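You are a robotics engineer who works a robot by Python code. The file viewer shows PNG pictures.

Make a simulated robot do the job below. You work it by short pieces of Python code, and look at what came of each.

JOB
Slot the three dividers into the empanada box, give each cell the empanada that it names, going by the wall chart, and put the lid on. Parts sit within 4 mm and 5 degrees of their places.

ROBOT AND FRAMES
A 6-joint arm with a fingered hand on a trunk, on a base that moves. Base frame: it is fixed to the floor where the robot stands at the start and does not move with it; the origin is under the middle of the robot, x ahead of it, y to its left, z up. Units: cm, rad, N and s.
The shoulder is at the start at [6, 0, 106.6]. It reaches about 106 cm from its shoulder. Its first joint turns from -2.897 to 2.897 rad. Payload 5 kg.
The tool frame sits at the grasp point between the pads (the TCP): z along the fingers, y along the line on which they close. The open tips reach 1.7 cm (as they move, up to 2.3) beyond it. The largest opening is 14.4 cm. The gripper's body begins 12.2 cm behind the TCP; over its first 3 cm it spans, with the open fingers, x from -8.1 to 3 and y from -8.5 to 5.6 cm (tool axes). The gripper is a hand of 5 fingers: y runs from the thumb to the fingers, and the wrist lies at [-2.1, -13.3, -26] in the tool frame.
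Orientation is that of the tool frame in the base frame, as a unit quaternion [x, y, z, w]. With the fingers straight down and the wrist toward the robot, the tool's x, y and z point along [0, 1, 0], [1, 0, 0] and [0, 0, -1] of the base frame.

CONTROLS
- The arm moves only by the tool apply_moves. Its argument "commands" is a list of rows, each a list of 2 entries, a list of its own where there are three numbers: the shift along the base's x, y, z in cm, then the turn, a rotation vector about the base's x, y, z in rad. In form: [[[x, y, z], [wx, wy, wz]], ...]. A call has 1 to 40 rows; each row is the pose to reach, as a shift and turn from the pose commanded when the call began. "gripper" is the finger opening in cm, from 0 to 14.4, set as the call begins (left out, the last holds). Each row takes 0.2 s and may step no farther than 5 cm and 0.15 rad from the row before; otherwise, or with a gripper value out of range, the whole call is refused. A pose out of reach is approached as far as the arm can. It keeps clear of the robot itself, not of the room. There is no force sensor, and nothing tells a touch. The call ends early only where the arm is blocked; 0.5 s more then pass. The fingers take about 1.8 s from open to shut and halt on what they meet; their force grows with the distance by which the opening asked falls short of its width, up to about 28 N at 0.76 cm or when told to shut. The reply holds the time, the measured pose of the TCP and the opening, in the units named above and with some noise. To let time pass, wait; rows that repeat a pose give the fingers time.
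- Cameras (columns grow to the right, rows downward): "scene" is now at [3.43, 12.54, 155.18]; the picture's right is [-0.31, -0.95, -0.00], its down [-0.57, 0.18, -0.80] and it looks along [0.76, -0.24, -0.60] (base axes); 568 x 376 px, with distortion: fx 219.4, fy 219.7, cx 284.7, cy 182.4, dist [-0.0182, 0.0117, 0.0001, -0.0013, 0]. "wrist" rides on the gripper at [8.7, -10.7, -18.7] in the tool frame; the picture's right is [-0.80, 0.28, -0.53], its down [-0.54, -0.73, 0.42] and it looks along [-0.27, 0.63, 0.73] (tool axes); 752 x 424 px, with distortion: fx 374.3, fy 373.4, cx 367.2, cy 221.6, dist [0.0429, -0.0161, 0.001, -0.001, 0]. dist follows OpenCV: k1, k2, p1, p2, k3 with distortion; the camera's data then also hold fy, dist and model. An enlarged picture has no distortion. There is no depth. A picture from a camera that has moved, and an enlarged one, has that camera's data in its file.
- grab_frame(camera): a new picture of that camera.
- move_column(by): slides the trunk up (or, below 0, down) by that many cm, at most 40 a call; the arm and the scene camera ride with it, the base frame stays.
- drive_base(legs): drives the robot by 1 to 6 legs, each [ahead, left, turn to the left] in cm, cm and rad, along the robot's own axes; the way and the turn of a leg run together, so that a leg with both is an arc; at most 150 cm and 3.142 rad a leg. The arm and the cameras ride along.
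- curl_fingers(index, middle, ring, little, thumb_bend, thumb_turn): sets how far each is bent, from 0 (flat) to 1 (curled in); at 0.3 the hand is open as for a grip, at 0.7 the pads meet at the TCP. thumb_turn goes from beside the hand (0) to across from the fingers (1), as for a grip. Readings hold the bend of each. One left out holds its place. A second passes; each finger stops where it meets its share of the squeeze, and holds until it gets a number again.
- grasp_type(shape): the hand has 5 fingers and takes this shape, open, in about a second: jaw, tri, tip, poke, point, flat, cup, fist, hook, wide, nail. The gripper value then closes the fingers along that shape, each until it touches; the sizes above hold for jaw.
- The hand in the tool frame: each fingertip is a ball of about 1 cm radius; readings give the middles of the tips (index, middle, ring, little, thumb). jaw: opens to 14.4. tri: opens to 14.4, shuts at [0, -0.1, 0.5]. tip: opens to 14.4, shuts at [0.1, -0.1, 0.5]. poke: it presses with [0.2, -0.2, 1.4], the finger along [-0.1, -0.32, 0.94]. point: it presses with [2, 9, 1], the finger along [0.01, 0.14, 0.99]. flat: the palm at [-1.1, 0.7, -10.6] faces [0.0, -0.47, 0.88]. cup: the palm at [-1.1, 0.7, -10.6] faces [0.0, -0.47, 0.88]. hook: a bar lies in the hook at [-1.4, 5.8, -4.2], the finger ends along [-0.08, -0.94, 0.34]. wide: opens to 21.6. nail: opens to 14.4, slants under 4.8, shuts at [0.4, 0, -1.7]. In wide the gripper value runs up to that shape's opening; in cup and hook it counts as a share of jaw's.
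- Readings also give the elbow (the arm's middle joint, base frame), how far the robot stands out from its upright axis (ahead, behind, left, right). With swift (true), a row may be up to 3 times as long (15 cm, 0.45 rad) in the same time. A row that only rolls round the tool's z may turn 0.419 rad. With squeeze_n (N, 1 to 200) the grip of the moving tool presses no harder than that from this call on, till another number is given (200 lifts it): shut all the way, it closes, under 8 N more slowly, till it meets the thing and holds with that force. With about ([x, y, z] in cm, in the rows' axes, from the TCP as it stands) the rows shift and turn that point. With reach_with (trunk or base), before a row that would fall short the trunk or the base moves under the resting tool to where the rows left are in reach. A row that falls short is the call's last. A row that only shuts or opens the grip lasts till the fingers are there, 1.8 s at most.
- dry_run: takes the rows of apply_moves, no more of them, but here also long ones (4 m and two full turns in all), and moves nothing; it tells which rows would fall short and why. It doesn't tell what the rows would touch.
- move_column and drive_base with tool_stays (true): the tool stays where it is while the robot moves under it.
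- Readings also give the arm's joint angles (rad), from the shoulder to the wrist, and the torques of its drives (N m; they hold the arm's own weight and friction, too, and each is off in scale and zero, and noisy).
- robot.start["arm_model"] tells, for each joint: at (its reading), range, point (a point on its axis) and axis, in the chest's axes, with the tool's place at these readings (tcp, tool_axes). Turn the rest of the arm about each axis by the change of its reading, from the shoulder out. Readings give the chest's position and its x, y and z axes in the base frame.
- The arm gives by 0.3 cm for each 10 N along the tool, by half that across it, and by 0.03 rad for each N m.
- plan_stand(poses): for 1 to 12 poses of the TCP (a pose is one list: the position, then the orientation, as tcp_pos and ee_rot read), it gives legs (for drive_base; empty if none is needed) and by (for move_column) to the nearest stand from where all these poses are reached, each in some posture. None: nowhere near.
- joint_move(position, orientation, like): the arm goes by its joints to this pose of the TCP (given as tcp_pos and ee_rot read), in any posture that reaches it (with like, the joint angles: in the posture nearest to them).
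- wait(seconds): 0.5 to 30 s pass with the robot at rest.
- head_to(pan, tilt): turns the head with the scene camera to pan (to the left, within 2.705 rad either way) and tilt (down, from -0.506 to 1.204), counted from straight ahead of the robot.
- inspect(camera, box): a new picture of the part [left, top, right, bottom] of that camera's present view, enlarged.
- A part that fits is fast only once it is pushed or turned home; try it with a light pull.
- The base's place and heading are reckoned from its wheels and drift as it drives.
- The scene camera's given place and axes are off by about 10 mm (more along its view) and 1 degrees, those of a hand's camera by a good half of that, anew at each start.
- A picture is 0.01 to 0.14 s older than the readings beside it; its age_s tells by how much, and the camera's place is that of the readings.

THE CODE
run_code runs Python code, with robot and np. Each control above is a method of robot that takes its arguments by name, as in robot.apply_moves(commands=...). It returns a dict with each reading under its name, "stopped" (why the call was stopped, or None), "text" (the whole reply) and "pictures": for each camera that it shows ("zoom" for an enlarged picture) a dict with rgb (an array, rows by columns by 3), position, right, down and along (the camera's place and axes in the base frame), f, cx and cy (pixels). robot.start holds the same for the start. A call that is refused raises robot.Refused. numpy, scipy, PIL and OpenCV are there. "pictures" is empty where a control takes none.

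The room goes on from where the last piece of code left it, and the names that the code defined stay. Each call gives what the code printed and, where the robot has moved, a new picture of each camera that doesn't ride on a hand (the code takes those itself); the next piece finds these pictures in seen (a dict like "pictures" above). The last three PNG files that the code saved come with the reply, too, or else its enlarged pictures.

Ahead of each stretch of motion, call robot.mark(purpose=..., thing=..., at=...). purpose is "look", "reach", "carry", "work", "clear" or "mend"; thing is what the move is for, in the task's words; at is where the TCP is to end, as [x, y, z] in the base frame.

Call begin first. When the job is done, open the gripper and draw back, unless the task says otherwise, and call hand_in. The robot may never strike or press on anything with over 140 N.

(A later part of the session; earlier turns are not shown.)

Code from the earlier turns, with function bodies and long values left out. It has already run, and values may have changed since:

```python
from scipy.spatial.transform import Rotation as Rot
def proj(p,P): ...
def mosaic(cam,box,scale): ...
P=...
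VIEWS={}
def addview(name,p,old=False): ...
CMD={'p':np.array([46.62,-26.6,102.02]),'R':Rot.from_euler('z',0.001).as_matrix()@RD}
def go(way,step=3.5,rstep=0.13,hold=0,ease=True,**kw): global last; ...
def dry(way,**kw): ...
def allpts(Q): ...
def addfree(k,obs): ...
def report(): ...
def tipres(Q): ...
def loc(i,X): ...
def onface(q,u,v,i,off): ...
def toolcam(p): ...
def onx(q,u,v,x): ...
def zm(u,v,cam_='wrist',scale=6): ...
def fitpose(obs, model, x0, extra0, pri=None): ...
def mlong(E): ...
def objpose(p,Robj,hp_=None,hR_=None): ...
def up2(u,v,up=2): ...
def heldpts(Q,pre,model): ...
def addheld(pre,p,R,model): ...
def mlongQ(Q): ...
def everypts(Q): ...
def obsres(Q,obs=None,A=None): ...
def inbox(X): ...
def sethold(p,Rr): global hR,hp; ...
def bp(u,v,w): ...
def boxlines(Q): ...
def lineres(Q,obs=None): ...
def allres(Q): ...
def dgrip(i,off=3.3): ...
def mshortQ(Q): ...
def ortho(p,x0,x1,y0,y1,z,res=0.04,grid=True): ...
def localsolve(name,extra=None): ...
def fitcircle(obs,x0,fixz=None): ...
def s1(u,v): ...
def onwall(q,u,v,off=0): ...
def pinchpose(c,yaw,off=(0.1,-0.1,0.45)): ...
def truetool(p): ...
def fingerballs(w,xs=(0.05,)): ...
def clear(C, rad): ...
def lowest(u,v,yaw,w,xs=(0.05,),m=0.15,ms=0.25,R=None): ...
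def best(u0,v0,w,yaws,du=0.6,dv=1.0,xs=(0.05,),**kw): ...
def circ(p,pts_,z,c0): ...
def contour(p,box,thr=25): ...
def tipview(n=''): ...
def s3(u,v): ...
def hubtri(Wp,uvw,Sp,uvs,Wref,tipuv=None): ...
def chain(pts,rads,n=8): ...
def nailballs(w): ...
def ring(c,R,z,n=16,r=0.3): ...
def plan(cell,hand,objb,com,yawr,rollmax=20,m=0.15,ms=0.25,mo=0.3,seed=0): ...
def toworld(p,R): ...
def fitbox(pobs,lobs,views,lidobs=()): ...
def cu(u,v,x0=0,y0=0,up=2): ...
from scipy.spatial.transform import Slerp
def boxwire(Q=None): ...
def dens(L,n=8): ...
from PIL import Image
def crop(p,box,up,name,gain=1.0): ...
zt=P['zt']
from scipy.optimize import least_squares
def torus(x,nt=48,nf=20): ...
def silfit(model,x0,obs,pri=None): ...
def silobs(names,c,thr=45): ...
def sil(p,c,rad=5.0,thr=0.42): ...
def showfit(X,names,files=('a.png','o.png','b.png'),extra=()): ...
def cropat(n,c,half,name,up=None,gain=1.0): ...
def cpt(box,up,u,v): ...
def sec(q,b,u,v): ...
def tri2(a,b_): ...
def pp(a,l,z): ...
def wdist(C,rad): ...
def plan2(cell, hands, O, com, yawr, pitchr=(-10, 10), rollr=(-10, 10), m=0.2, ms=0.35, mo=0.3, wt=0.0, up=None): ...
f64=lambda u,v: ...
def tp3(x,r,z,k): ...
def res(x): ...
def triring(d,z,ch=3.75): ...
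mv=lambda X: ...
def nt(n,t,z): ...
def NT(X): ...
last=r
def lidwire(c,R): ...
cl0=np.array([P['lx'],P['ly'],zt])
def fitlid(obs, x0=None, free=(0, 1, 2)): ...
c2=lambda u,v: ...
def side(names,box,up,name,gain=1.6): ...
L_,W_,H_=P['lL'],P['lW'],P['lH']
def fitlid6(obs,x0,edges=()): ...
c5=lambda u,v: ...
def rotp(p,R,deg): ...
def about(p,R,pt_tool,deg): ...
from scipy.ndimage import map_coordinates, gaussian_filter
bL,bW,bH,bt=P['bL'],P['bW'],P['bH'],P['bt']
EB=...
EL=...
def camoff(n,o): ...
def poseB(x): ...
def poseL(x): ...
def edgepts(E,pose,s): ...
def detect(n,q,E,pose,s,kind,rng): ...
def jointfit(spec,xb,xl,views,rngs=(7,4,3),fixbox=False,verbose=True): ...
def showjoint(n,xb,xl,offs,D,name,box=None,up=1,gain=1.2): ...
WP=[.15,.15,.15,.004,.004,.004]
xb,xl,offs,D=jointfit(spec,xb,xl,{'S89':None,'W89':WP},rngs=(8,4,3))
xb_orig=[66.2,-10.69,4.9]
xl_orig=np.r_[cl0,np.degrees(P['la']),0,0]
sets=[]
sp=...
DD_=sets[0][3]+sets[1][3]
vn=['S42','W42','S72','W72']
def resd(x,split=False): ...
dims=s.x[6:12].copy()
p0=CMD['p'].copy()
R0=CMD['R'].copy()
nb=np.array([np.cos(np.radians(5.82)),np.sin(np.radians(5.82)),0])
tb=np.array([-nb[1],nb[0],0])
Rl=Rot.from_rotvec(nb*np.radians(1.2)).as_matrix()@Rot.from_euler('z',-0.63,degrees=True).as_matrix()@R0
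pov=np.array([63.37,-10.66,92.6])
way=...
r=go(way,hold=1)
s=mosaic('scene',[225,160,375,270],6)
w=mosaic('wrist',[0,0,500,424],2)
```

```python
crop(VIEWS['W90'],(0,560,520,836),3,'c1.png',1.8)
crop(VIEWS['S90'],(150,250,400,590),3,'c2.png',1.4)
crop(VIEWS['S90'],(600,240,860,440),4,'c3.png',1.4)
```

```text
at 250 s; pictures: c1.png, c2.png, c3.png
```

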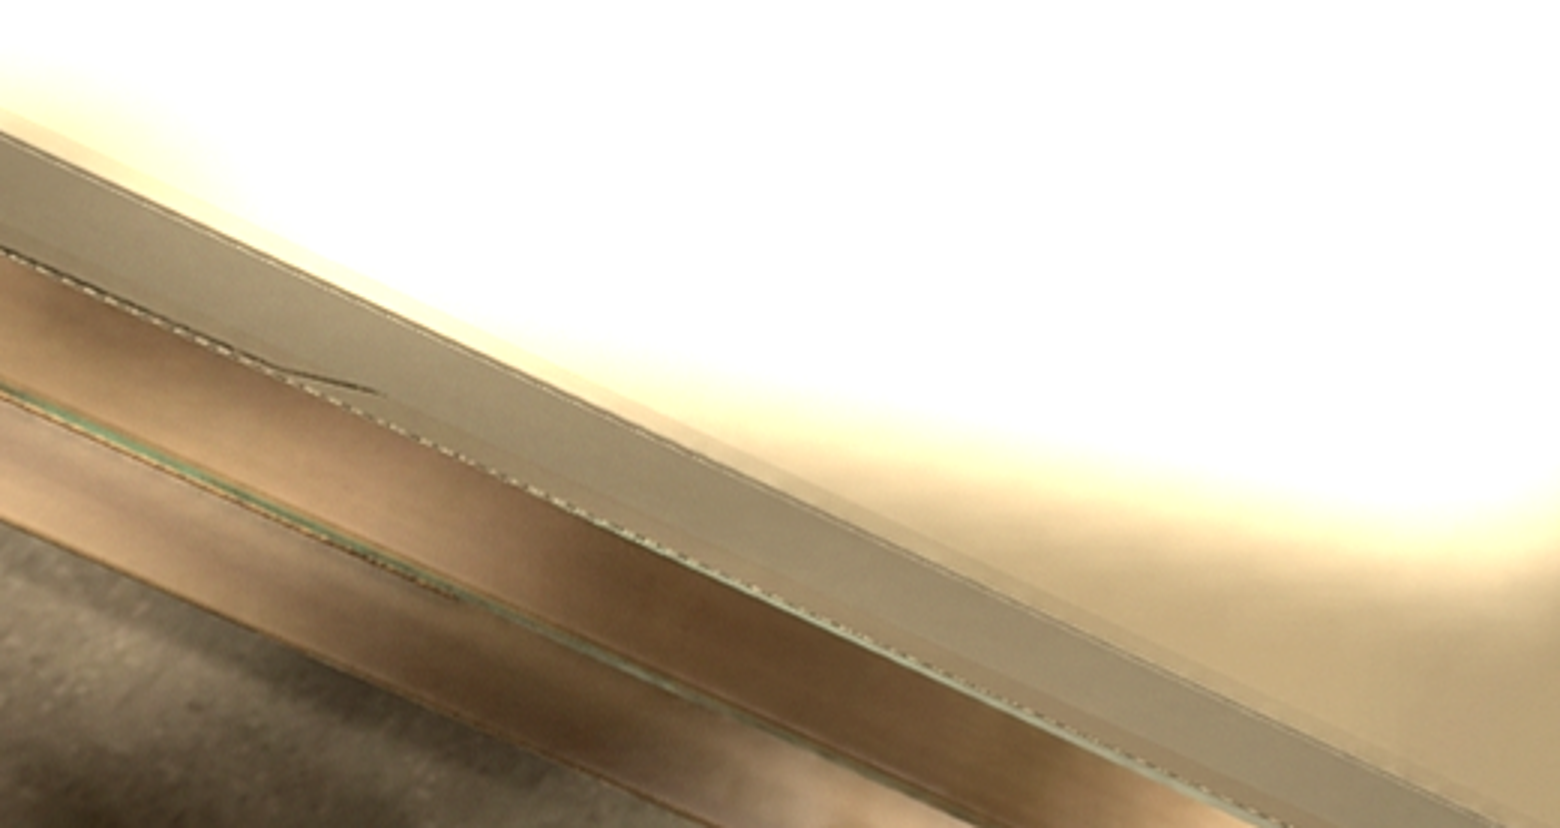

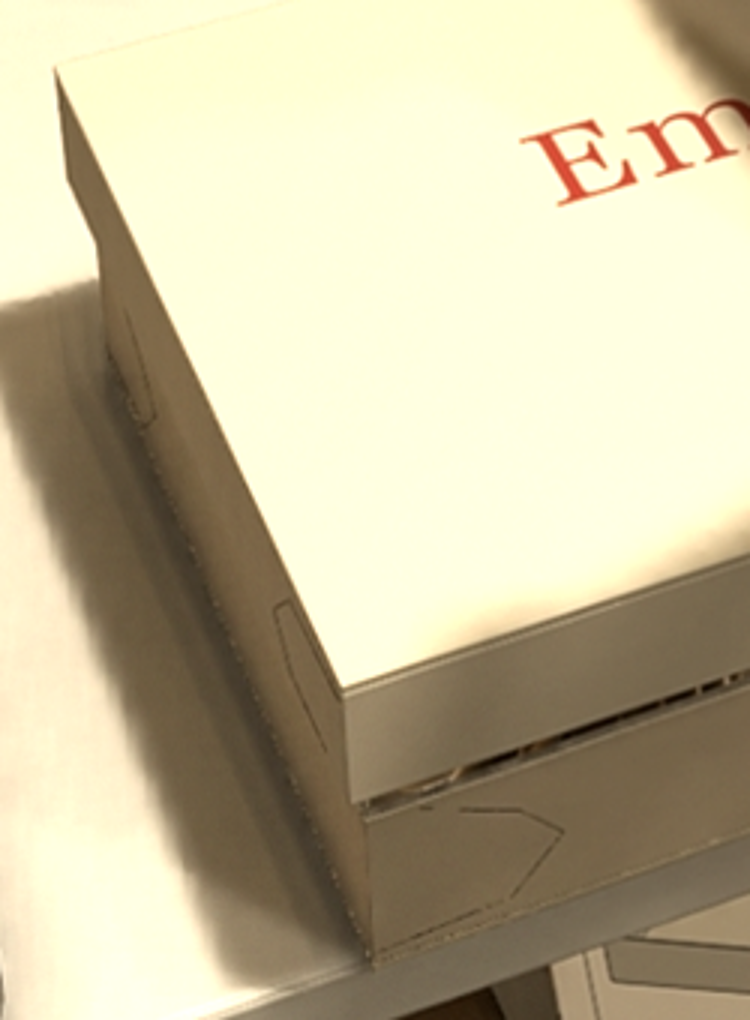

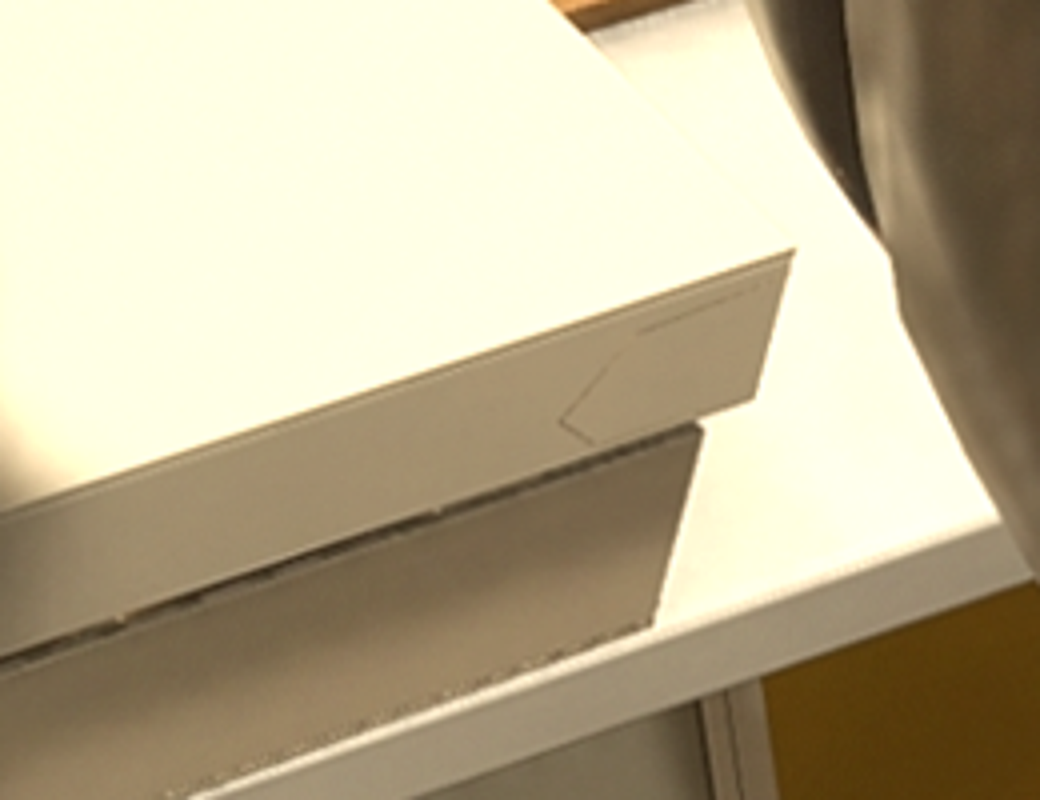

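```python
xb89=xb.copy()
xl0=np.array([63.2,-11.0,91.7,5.85,0.5,0.0])
spec=[('S90','B','rimN',0.03,0.42,'r'),('S90','B','rimN',0.6,0.97,'r'),('S90','B','vNL',0.15,0.85,'e'),('S90','B','vNR',0.15,0.85,'e'),('S90','B','vFL',0.35,0.7,'e'),('S90','B','botN',0.65,0.97,'e'),
('S90','L','tF',0.02,0.35,'e'),('S90','L','tL',0.05,0.95,'e'),('S90','L','tR',0.05,0.8,'e'),('S90','L','tN',0.62,0.98,'e'),('S90','L','tN',0.02,0.2,'e'),('S90','L','bN',0.03,0.42,'-'),('S90','L','bN',0.6,0.98,'-'),('S90','L','vNL',0.2,0.8,'e'),('S90','L','vNR',0.2,0.8,'e'),('S90','L','vFL',0.2,0.8,'e'),
('W90','L','tF',0.02,0.35,'e'),('W90','L','tL',0.35,0.97,'e')]
xb,xl,offs,D=jointfit(spec,xb89,xl0,views={'S90':None,'W90':WP},rngs=(7,4,2))
showjoint('S90',xb,xl,offs,D,'j1.png',box=(140,140,840,600),up=2)
D2=D+[('W90','L',k,EL[k],np.array([]),np.zeros((0,2))) for k in('tN','bN')]+[('W90','B',k,EB[k],np.array([]),np.zeros((0,2))) for k in('topN','botN')]
showjoint('W90',xb,xl,offs,D2,'j2.png',box=(0,560,520,836),up=3,gain=1.8)
print(dims)
```

```text
S90 B rimN n18 -0.6/0.9 | S90 B rimN n4 0.2/0.3 | S90 B vNL n2 0.4/0.2 | S90 B vNR n4 0.3/0.1 | S90 B vFL n4 -0.4/0.1 | S90 B botN n14 0.4/1.0 | S90 L tF n15 0.2/1.0 | S90 L tL n21 0.0/0.1 | S90 L tR n18 0.2/0.5 | S90 L tN n17 -0.4/0.1 | S90 L tN n8 -0.8/0.1 | S90 L bN n18 0.8/0.2 | S90 L bN n18 0.9/0.7 | S90 L vNL n4 0.1/0.1 | S90 L vNR n4 -1.0/0.1 | S90 L vFL n4 0.0/0.2 | W90 L tF n15 0.0/0.7 | W90 L tL n15 0.0/0.0
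box [ 62.25 -16.41] 4.73  lid [ 61.98 -16.44  91.58] [5.86 1.   0.34] {'W90': array([-0.02,  0.07,  0.01,  0.  ,  0.  , -0.  ])}
 lid bottom corners minus nominal (u,v,z over rim): {'NLb': array([-0.58, -0.19,  1.27]), 'FLb': array([-0.58,  0.13,  0.98]), 'NRb': array([ 0.04, -0.18,  1.08]), 'FRb': array([0.04, 0.14, 0.8 ])}
[ 7.75 15.42  4.16  8.13 15.81  3.02]
at 250 s; pictures: j1.png, j2.png
```

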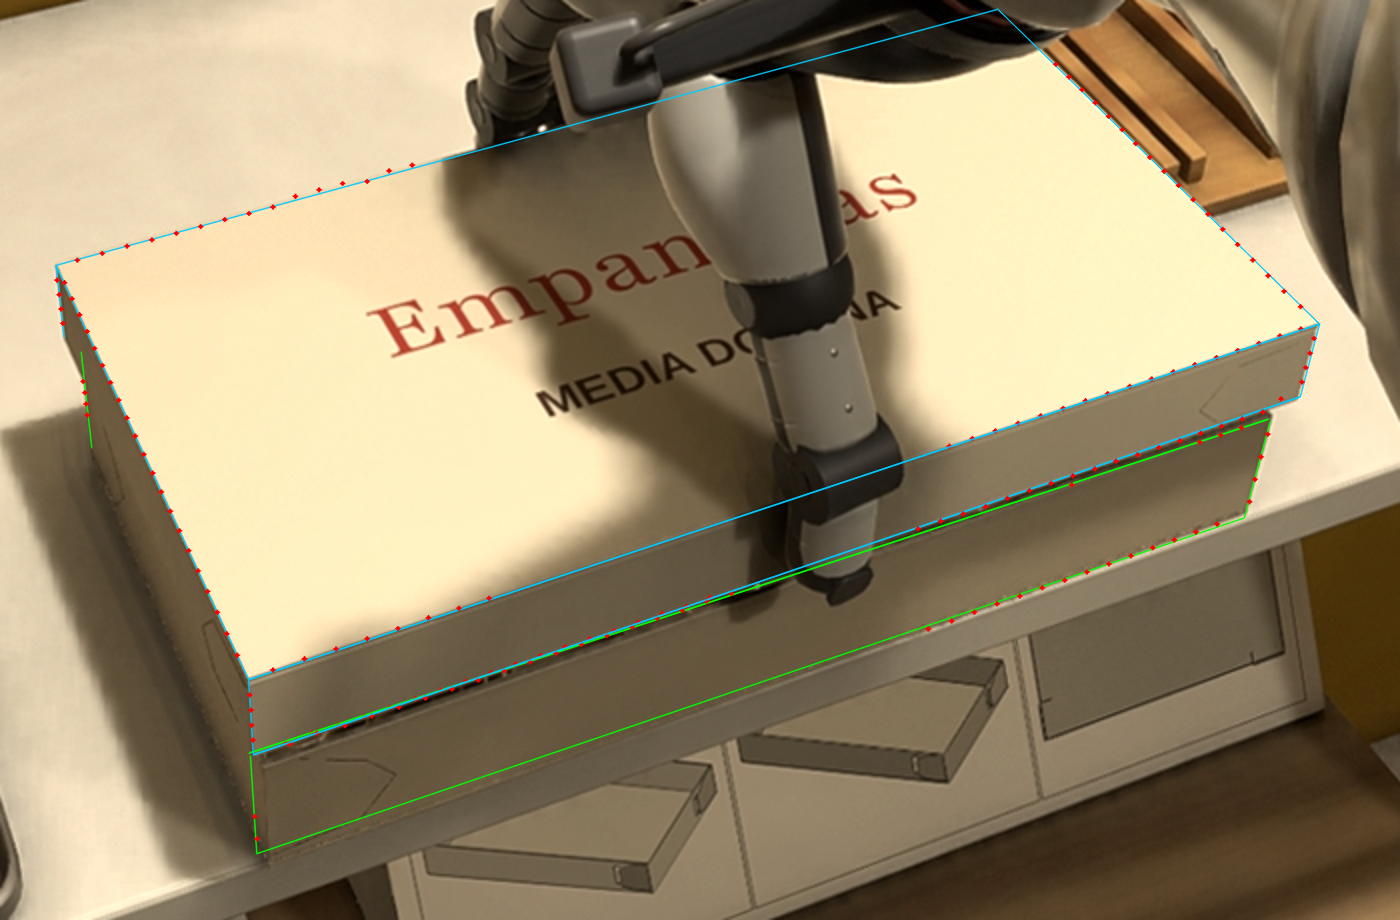

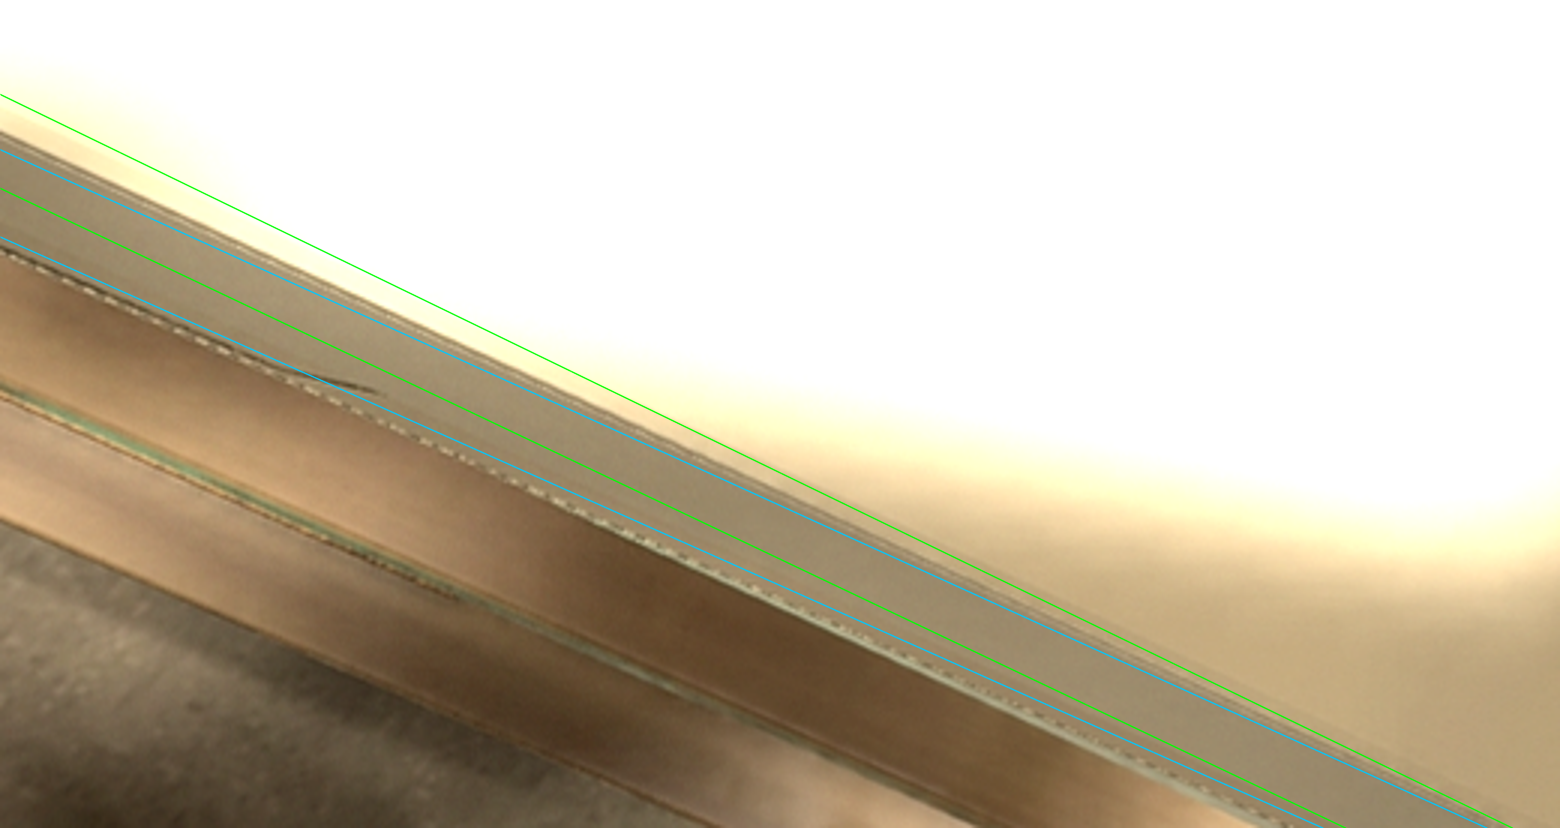

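```python
def strip(v,a,b,half,up,name=None,lo=None,hi=None,sm=6):
    im=VIEWS[v]['rgb'].astype(float); a=np.array(a,float); b=np.array(b,float); L=np.linalg.norm(b-a); d=(b-a)/L; nn=np.array([-d[1],d[0]])
    s=np.arange(0,L,0.5); k=np.arange(-half,half,1/up)
    X=a[0]+s[None]*d[0]+k[:,None]*nn[0]; Y=a[1]+s[None]*d[1]+k[:,None]*nn[1]
    o=np.stack([map_coordinates(im[...,c],[Y,X],order=3,mode='nearest') for c in range(3)],2)
    o=gaussian_filter(o,(0,sm,0))
    lo=np.percentile(o,2) if lo is None else lo; hi=np.percentile(o,90) if hi is None else hi
    out=np.clip((o-lo)/(hi-lo)*255,0,255).astype(np.uint8)
    if name: Image.fromarray(out).save(name)
    return (lambda x,y:a+x*0.5*d+(y/up-half)*nn),o
fW,oW=strip('W90',(0,630),(462,836),35,8,'c1.png',40,110)
fS,oS=strip('S90',(260,520),(795,339),22,10,'c2.png',40,140,sm=4)
```

```text
at 250 s; pictures: c1.png, c2.png
```

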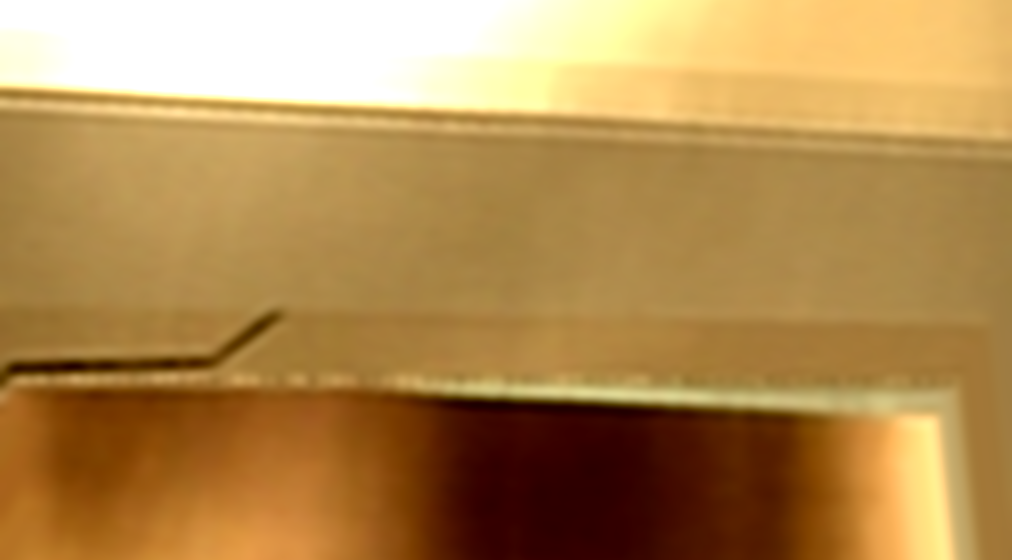

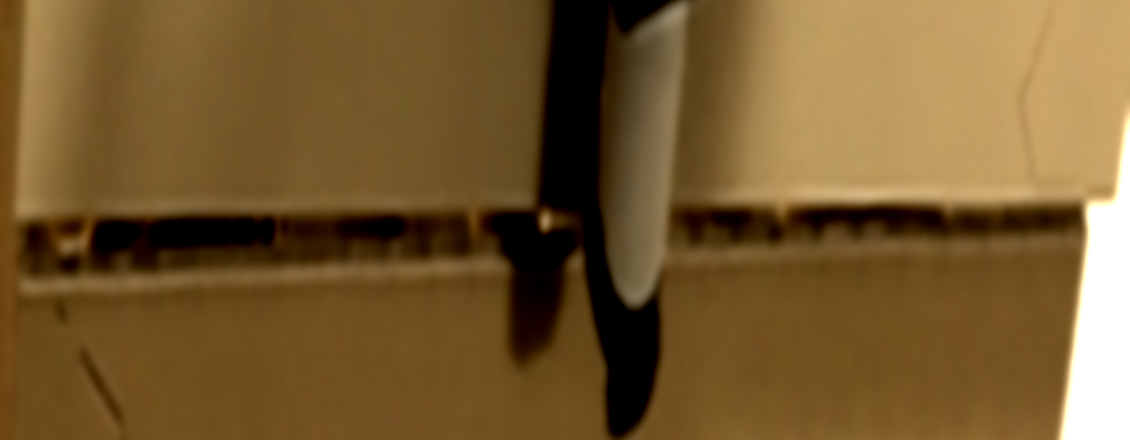

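```python
def edgesD(d):
    a,b,h,A,B,H=d
    eb=dict(rimN=([-a+.09,b,h],[-a+.09,-b,h]),rimF=([a-.09,b,h],[a-.09,-b,h]),rimL=([-a,b-.09,h],[a,b-.09,h]),rimR=([-a,-b+.09,h],[a,-b+.09,h]),vNL=([-a,b,0],[-a,b,h]),vFL=([a,b,0],[a,b,h]),vNR=([-a,-b,0],[-a,-b,h]),botN=([-a,b,0],[-a,-b,0]),botL=([-a,b,0],[a,b,0]),topN=([-a,b,h],[-a,-b,h]))
    el=dict(tF=([A,B,H],[A,-B,H]),tL=([-A,B,H],[A,B,H]),tR=([-A,-B,H],[A,-B,H]),tN=([-A,B,H],[-A,-B,H]),bN=([-A,B,0],[-A,-B,0]),bL=([-A,B,0],[A,B,0]),vNL=([-A,B,0],[-A,B,H]),vNR=([-A,-B,0],[-A,-B,H]),vFL=([A,B,0],[A,B,H]))
    return {'B':eb,'L':el}
d0=np.array([7.756,15.44,4.1,8.11,15.82,2.88])
def fit2(obs,xb,xl,views,dsig=(.03,.04,.06,.03,.04,.1),verbose=True):
    # obs: (view,obj,key,pts Nx2,sigma px)
    wv=[n for n in views if views[n]]
    def un(x): return x[:3],x[3:9],x[9:15],{n:(x[15+6*wv.index(n):21+6*wv.index(n)] if n in wv else np.zeros(6)) for n in views}
    def res(x,split=False):
        b,l,d,o=un(x); E=edgesD(d); qs={n:camoff(n,o[n]) for n in views}; out=[]
        for n,ob,key,uv,sg in obs:
            c,R=poseB(b) if ob=='B' else poseL(l); q=qs[n]
            A_,B_=[c+R@np.array(e) for e in E[ob][key]]
            N=np.cross(A_-q['position'],B_-q['position']); N/=np.linalg.norm(N)
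            ln=np.array([N@q['right'],N@q['down'],N@q['along']]); uv=np.array(uv,float)
            e=((uv[:,0]-q['cx'])*ln[0]+(uv[:,1]-q['cy'])*ln[1]+q['f']*ln[2])/np.hypot(ln[0],ln[1])
            out.append(e if split else e/sg*min(1,np.sqrt(3/len(e))))
        if split: return out
        for n in wv: out.append(o[n]/np.array(views[n]))
        out.append((d-d0)/np.array(dsig))
        return np.concatenate(out)
    s=least_squares(res,np.concatenate([xb,xl,d0]+[np.zeros(6) for n in wv]),loss='soft_l1',x_scale='jac')
    b,l,d,o=un(s.x)
    def rel(x):
        b,l,d,o=un(x); cb,Rb_=poseB(b); cL,RL=poseL(l); K=np.array([[-d[3],d[4],0],[d[3],d[4],0],[-d[3],-d[4],0],[d[3],-d[4],0]])
        return np.r_[(cL-cb)@Rb_-[0,0,d[2]],l[3]-b[2],l[4],l[5]],(K@RL.T+cL-cb)@Rb_-K-[0,0,d[2]]
    C=np.linalg.pinv(s.jac.T@s.jac); J=np.array([(rel(s.x+1e-4*e)[0]-rel(s.x)[0])/1e-4 for e in np.eye(len(s.x))]).T
    if verbose:
        print(' | '.join('%s %s %s %.1f/%.1f'%(a[0],a[1],a[2],np.median(r_),np.std(r_)) for a,r_ in zip(obs,res(s.x,True))))
        print('box',NT([b[0],b[1],0])[:2].round(2),b.round(2),' lid',NT(l[:3]).round(2),l[3:].round(2),'dims',d.round(2)); print({n:o[n].round(3).tolist() for n in wv})
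        print('lid rel box (u,v,z,yaw,pitch,roll)',rel(s.x)[0].round(2),'+-',np.sqrt(np.diag(J@C@J.T)).round(2)); print('corners NL FL NR FR',rel(s.x)[1].round(2).tolist())
    return b,l,d,o
def auto(specs,xb,xl,offs,rng,sg=0.7,d=None):
    E=edgesD(d0 if d is None else d); out=[]
    for n,ob,key,s0,s1,kind in specs:
        e=E[ob][key]; m=max(4,int(np.linalg.norm(np.array(e[1])-np.array(e[0]))*(s1-s0)*1.5))
        f=detect(n,camoff(n,offs.get(n,np.zeros(6))),e,poseB(xb) if ob=='B' else poseL(xl),np.linspace(s0,s1,m),kind,rng)
        if f: out.append((n,ob,key,np.array([b for a,b in f]),sg))
    return out
cc2=lambda x,y:(150+(x+.5)/3-.5,250+(y+.5)/3-.5); cc3=lambda x,y:(600+(x+.5)/4-.5,240+(y+.5)/4-.5)
man=[('W90','L','tN',[fW(10,90),fW(500,111),fW(1000,137)],.6),('W90','L','bN',[fW(10,308),fW(500,315),fW(950,323)],.6),('W90','B','botN',[fW(100,384),fW(500,385),fW(900,387)],.8),
('S90','L','bN',[fS(40,215),fS(450,208),fS(700,204),fS(1050,200)],.5),('S90','B','topN',[fS(40,293),fS(450,270),fS(720,259),fS(1050,243)],.5),
('S90','B','vNL',[cc2(365,822),cc2(373,965)],.6),('S90','B','vNR',[cc3(703,429),cc3(654,624)],.5),('S90','B','botN',[cc2(373,966),cc3(654,625),cc3(300,755)],.8)]
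a1=auto([s_ for s_ in spec if s_[1]=='L' and s_[2]!='bN']+[('S90','B','vFL',0.35,0.7,'e')],xb,xl,offs,2.5)
a0=auto([('S89','B','rimN',0.02,0.66,'r'),('S89','B','rimF',0.02,0.75,'r'),('S89','B','rimL',0.05,0.95,'r'),('S89','B','vNL',0.15,0.85,'e'),('S89','B','vFL',0.3,0.8,'e')],xb89,xl,{},3)
SP=[.06,.06,.06,.001,.001,.001]
print('S90+W90'); o1=fit2(man+a1,xb89,xl,{'S90':None,'W90':WP})
print('with S89'); o2=fit2(man+a1+a0,xb89,xl,{'S90':None,'W90':WP,'S89':SP})
```

```text
S90+W90
W90 L tN 0.1/0.1 | W90 L bN -0.0/0.1 | W90 B botN -0.1/0.1 | S90 L bN -0.0/0.1 | S90 B topN 0.0/0.2 | S90 B vNL 0.1/0.1 | S90 B vNR 0.0/0.4 | S90 B botN -0.0/0.5 | S90 L tF 0.6/1.0 | S90 L tL -0.2/0.1 | S90 L tR 0.3/0.4 | S90 L tN 0.3/0.1 | S90 L tN -0.3/0.1 | S90 L vNL 0.2/0.1 | S90 L vNR -0.2/0.1 | S90 L vFL -0.0/0.1 | W90 L tF 0.2/0.7 | W90 L tL 0.0/0.1 | S90 B vFL -0.1/0.2
box [ 62.09 -16.43] [ 63.28 -10.97   5.84]  lid [ 62.01 -16.43  91.49] [5.83 0.94 0.29] dims [ 7.76 15.44  4.06  8.1  15.81  2.9 ]
{'W90': [-0.036, 0.035, 0.111, 0.002, 0.001, 0.001]}
lid rel box (u,v,z,yaw,pitch,roll) [-0.08  0.    0.95 -0.    0.94  0.29] +- [0.05 0.03 0.06 0.1  0.17 0.13]
corners NL FL NR FR [[-0.07, 0.0, 1.17], [-0.08, 0.0, 0.9], [-0.08, 0.0, 1.01], [-0.08, 0.0, 0.74]]
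with S89
W90 L tN 0.1/0.1 | W90 L bN 0.0/0.1 | W90 B botN -0.1/0.2 | S90 L bN -0.0/0.1 | S90 B topN 0.0/0.2 | S90 B vNL 0.0/0.1 | S90 B vNR 0.1/0.4 | S90 B botN 0.1/0.5 | S90 L tF 0.6/1.0 | S90 L tL -0.2/0.1 | S90 L tR 0.3/0.4 | S90 L tN 0.3/0.1 | S90 L tN -0.3/0.1 | S90 L vNL 0.2/0.1 | S90 L vNR -0.3/0.1 | S90 L vFL 0.0/0.1 | W90 L tF 0.2/0.7 | W90 L tL 0.0/0.1 | S90 B vFL -0.1/0.2 | S89 B rimN -0.2/0.4 | S89 B rimF 0.0/0.4 | S89 B rimL -0.2/0.1 | S89 B vNL 0.4/0.2 | S89 B vFL -0.4/1.3
box [ 62.07 -16.43] [ 63.27 -10.98   5.86]  lid [ 62.01 -16.43  91.5 ] [5.84 0.94 0.3 ] dims [ 7.74 15.45  4.05  8.1  15.81  2.9 ]
{'W90': [-0.039, 0.035, 0.115, 0.002, 0.001, 0.001], 'S89': [-0.016, 0.017, -0.005, 0.0, 0.0, -0.0]}
lid rel box (u,v,z,yaw,pitch,roll) [-0.07  0.    0.96 -0.02  0.94  0.3 ] +- [0.04 0.03 0.06 0.09 0.17 0.13]
corners NL FL NR FR [[-0.06, 0.01, 1.17], [-0.06, -0.0, 0.91], [-0.07, 0.01, 1.01], [-0.08, 0.0, 0.74]]
at 250 s; pictures: none, as the robot has not moved
```

```python
xb,xl,dd,offs=o2
Rl2=Rot.from_rotvec(tb*np.radians(-0.75)+nb*np.radians(-0.25)).as_matrix()@Rl
p1=pov+0.06*nb+[0,0,-1.5]
robot.mark(purpose='carry',thing='lid',at=(pov+0.06*nb+[0,0,-3.6]).tolist())
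r=go([(pov+0.06*nb+[0,0,-0.5],Rl2,0.35),(p1,Rl2,0.35)],hold=0,ease=False)
s=mosaic('scene',[225,160,375,270],6); w=mosaic('wrist',[0,0,500,424],2)
addview('S91',s); addview('W91',w)
Image.fromarray(s['rgb']).save('s.png'); Image.fromarray(w['rgb']).save('w.png')
fW,oW=strip('W91',(0,630),(462,836),35,8,'c1.png',40,110)
```

```text
t 250.9 stop None tcp [63.48, -10.71, 90.96] cmd [ 63.43 -10.65  91.1 ] rot err [0.001, 0.005, 0.0] w 16.34 
  q [0.403, -0.133, 0.0, 2.178, 0.407, 0.686, -1.084] tau [0.62, -17.24, 1.11, -18.23, 1.61, -1.03, 0.26] chest [9.68, 0.05, 96.63] 
  tips [[0.9, 9.13, -0.12], [-1.59, 8.87, 0.15], [-3.98, 8.75, -0.15], [-6.08, 8.1, -2.78], [0.04, -9.07, -0.31]] bend [0.27, 0.27, 0.28, 0.3, 0.08, 0.97]
at 251 s; pictures: scene, s.png, w.png, c1.png
```

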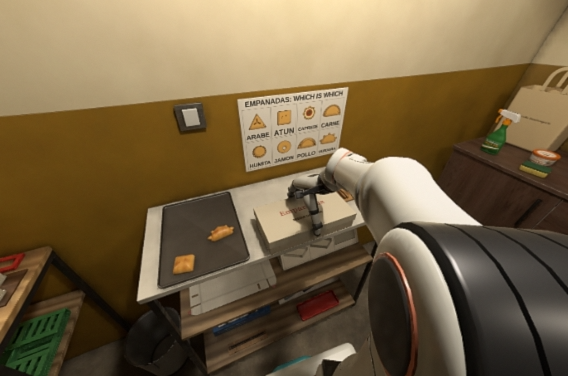

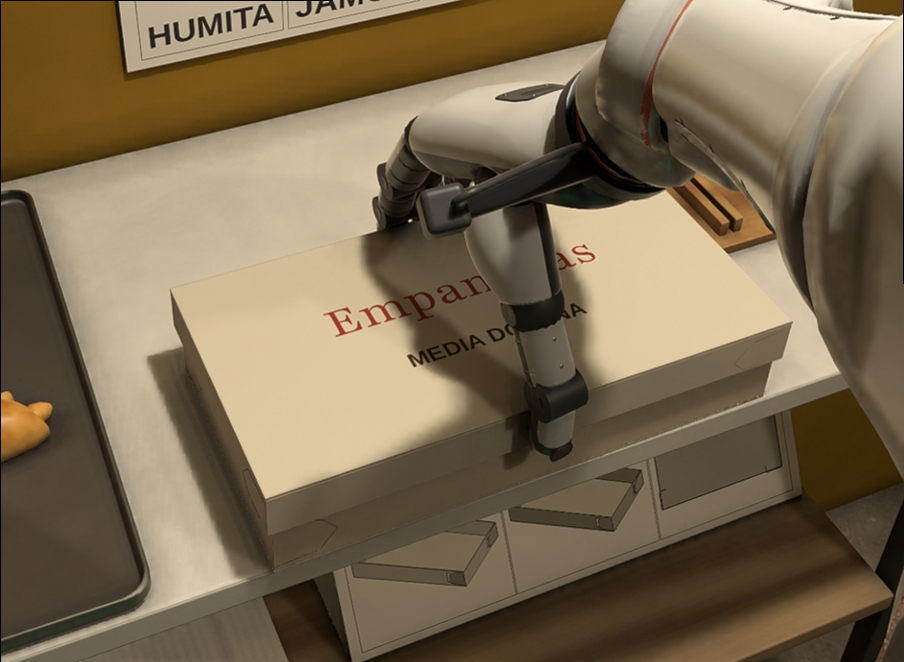

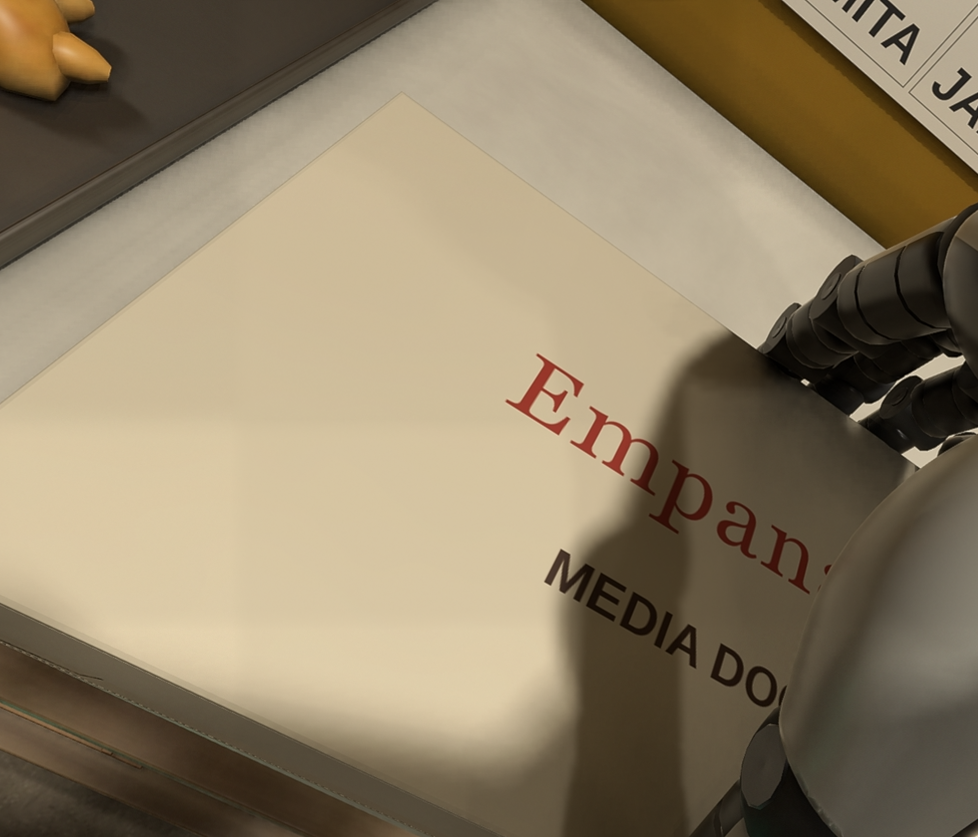

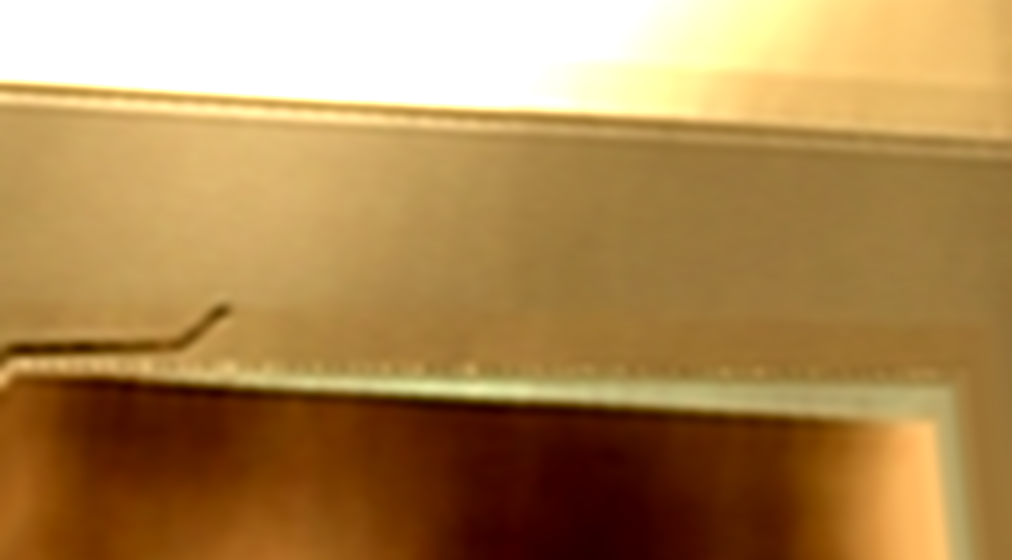

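```python
xl1=xl+[0.1,-0.05,-1.52,0,-0.6,0.1]
man=[('W91','L','tN',[fW(10,86),fW(500,110),fW(1000,137)],.6),('W91','B','botN',[fW(100,370),fW(500,375),fW(900,380)],.8)]
lsp=lambda S,W:[(S,'L','tF',0.02,0.25,'e'),(S,'L','tL',0.05,0.95,'e'),(S,'L','tR',0.05,0.8,'e'),(S,'L','tN',0.62,0.98,'e'),(S,'L','tN',0.02,0.2,'e'),(S,'L','bN',0.03,0.35,'-'),(S,'L','bN',0.65,0.98,'-'),(S,'L','vNL',0.2,0.8,'e'),(S,'L','vNR',0.2,0.8,'e'),(S,'L','vFL',0.2,0.8,'e'),(W,'L','tF',0.02,0.35,'e'),(W,'L','tL',0.35,0.97,'e')]
bsp=lambda S,h=0.6:[(S,'B','vNL',0.08,h,'e'),(S,'B','vNR',0.08,h,'e'),(S,'B','botN',0.75,0.97,'e')]
o={'W91':offs['W90']}
for rng in (5,3):
    a1=auto(lsp('S91','W91')+bsp('S91'),xb,xl1,o,rng)
    xb1,xl1,dd1,o=fit2(man+a1,xb,xl1,{'S91':None,'W91':WP},verbose=rng==3)
```

```text
W91 L tN 0.0/0.1 | W91 B botN -0.0/0.1 | S91 L tF -0.1/0.0 | S91 L tL -0.3/0.1 | S91 L tR 0.2/0.3 | S91 L tN 0.1/0.1 | S91 L tN -0.2/0.1 | S91 L bN -0.0/0.2 | S91 L bN 0.0/0.1 | S91 L vNL 0.4/0.2 | S91 L vNR -0.1/0.1 | S91 L vFL 0.1/0.1 | W91 L tF -0.2/0.8 | W91 L tL 0.0/0.6 | S91 B vNL 0.1/0.0 | S91 B vNR -0.1/0.1 | S91 B botN 0.2/0.2
box [ 62.08 -16.44] [ 63.27 -10.99   5.72]  lid [ 62.13 -16.45  90.03] [ 5.85 -0.02  0.36] dims [ 7.76 15.42  4.1   8.12 15.8   2.92]
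{'W91': [-0.025, 0.014, 0.081, 0.004, -0.0, -0.0]}
lid rel box (u,v,z,yaw,pitch,roll) [ 0.05 -0.01 -0.56  0.12 -0.02  0.36] +- [0.06 0.03 0.1  0.13 0.19 0.14]
corners NL FL NR FR [[0.02, -0.03, -0.46], [0.02, 0.01, -0.46], [0.08, -0.03, -0.66], [0.08, 0.01, -0.65]]
at 251 s; pictures: none, as the robot has not moved
```

```python
Rl3=Rot.from_rotvec(nb*np.radians(-0.3)).as_matrix()@Rl2
p2=p1-0.04*nb+[0,0,-2.45]
robot.mark(purpose='work',thing='lid',at=p2.tolist())
r=go([(p1-0.04*nb+[0,0,-1.8],Rl3,0.6),(p2,Rl3,0.33)],hold=1,ease=False)
s=mosaic('scene',[225,160,375,270],6); w=mosaic('wrist',[0,0,500,424],2)
addview('S92',s); addview('W92',w)
Image.fromarray(s['rgb']).save('s.png'); Image.fromarray(w['rgb']).save('w.png')
fW,oW=strip('W92',(0,630),(462,836),35,8,'c1.png',40,110)
```

```text
t 252.3 stop None tcp [63.43, -10.64, 88.81] cmd [ 63.39 -10.66  88.65] rot err [0.001, -0.0, 0.002] w 16.35 
  q [0.403, -0.108, 0.0, 2.215, 0.487, 0.62, -1.14] tau [0.36, -14.92, 1.76, -16.75, 1.18, -0.94, 0.21] chest [9.66, 0.06, 96.64] 
  tips [[0.9, 9.13, -0.12], [-1.59, 8.87, 0.15], [-3.98, 8.75, -0.15], [-6.08, 8.1, -2.78], [0.04, -9.07, -0.31]] bend [0.27, 0.27, 0.28, 0.3, 0.08, 0.97]
at 252 s; pictures: scene, s.png, w.png, c1.png
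```

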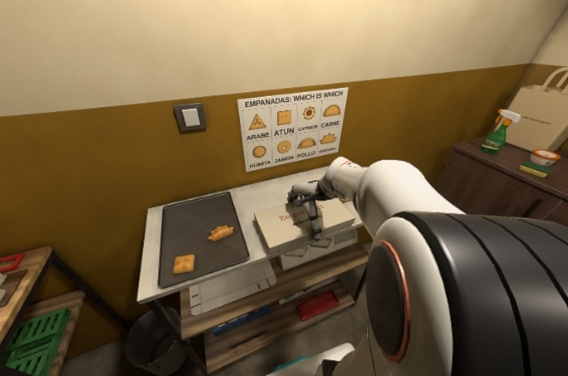

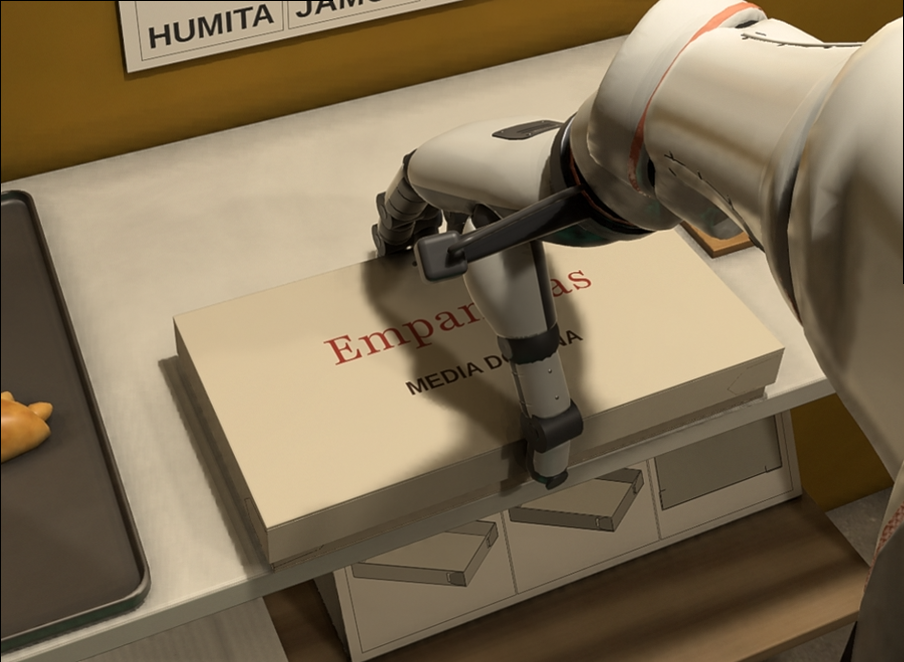

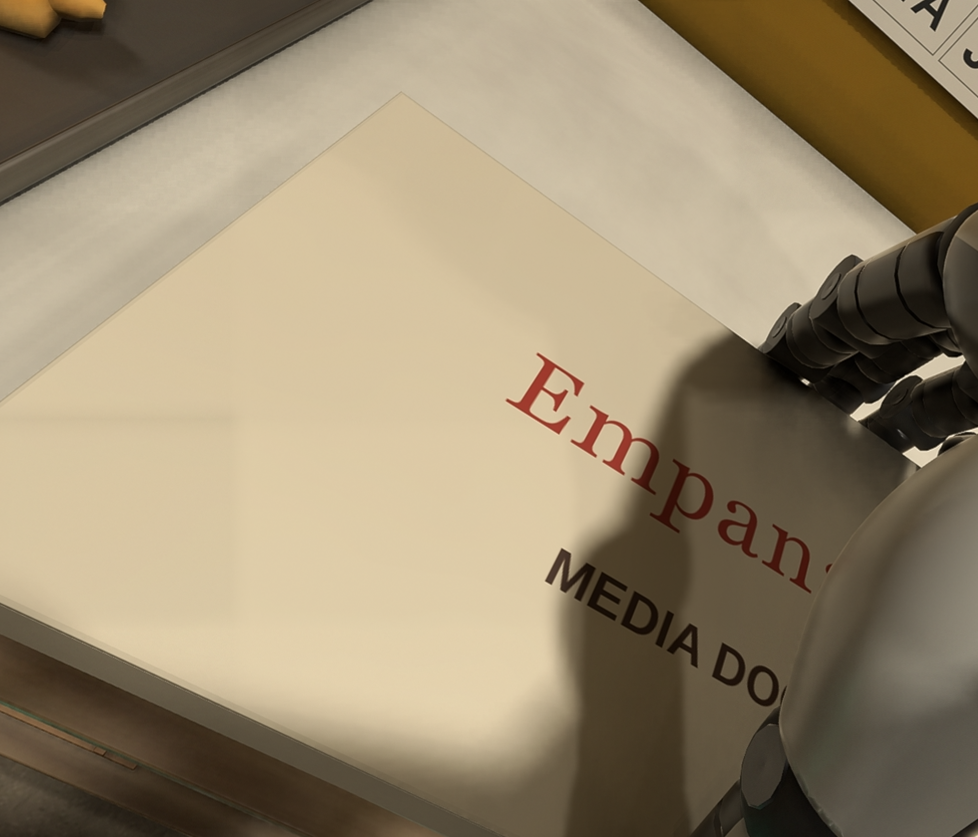

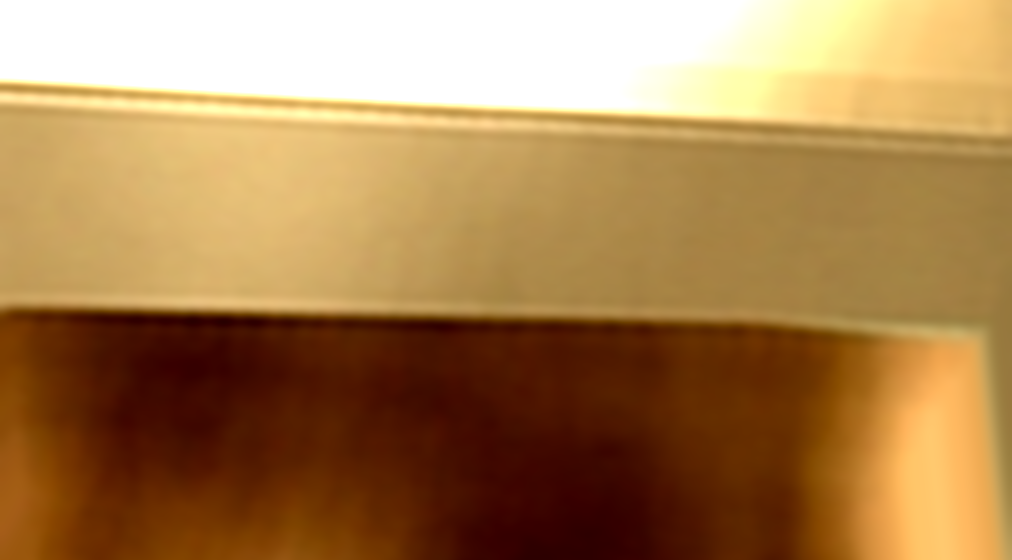

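```python
xl2=xl1+[0,0,-2.2,0,0,-0.3]
man=[('W92','L','tN',[fW(10,85),fW(500,109),fW(1000,135)],.6),('W92','L','bN',[fW(30,308),fW(400,313),fW(700,318)],.6)]
o={'W92':offs['W90']}
for rng in (5,3):
    sp=[s_ for s_ in lsp('S92','W92') if not(s_[2]=='bN' and s_[3]<.1)]
    a1=auto(sp+[('S92','B','vNR',0.04,0.2,'e'),('S92','B','botN',0.78,0.97,'e')],xb,xl2,o,rng)+a0
    xb2,xl2,dd2,o=fit2(man+a1,xb,xl2,{'S92':None,'W92':WP,'S89':SP},verbose=rng==3)
print('lid top z',xl2[2]+dd2[5],'rim z',zt+dd2[2])
print('old box',P['bx'],P['by'],np.degrees(P['ba']),NT([P['bx'],P['by'],0]))
print([k for k in P if k[0]=='b'],{k:round(P[k],3) for k in P if k[0]=='b'})
crop(VIEWS['S92'],(150,290,400,590),3,'c2.png',1.4)
crop(VIEWS['S92'],(600,280,860,450),4,'c3.png',1.4)
```

```text
W92 L tN -0.0/0.1 | W92 L bN -0.0/0.0 | S92 L tF 0.1/0.2 | S92 L tL -0.3/0.1 | S92 L tR 0.0/0.5 | S92 L tN -0.1/0.1 | S92 L tN -0.3/0.1 | S92 L bN 0.0/0.1 | S92 L vNL 0.3/0.2 | S92 L vNR 0.0/0.0 | S92 L vFL 0.1/0.1 | W92 L tF -0.0/0.2 | W92 L tL 0.0/0.7 | S92 B vNR 0.0/0.1 | S92 B botN 0.1/0.1 | S89 B rimN -0.2/0.4 | S89 B rimF 0.0/0.4 | S89 B rimL -0.2/0.1 | S89 B vNL 0.3/0.2 | S89 B vFL -0.3/1.3
box [ 62.02 -16.43] [ 63.21 -10.98   5.91]  lid [ 62.18 -16.47  87.81] [ 5.94 -0.37  0.12] dims [ 7.73 15.43  4.11  8.1  15.83  2.95]
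{'W92': [0.106, 0.048, 0.099, -0.001, 0.001, 0.0], 'S89': [-0.021, 0.005, -0.006, 0.0, 0.0, -0.0]}
lid rel box (u,v,z,yaw,pitch,roll) [ 0.16 -0.05 -2.78  0.03 -0.37  0.12] +- [0.11 0.07 0.14 0.14 0.19 0.15]
corners NL FL NR FR [[0.15, -0.05, -2.8], [0.15, -0.05, -2.69], [0.17, -0.05, -2.87], [0.17, -0.05, -2.76]]
lid top z 90.75926708674136 rim z 90.59141032746989
old box 66.279138492311 -10.69007590062492 4.953782538413724 [ 65.1  -16.41   0.  ]
['bx', 'by', 'ba', 'bL', 'bW', 'bH', 'bt', 'bf', 'bd'] {'bx': 66.279, 'by': -10.69, 'ba': 0.086, 'bL': 15.455, 'bW': 7.756, 'bH': 4.067, 'bt': 0.18, 'bf': 0.11, 'bd': 5.133}
at 252 s; pictures: c2.png, c3.png
```

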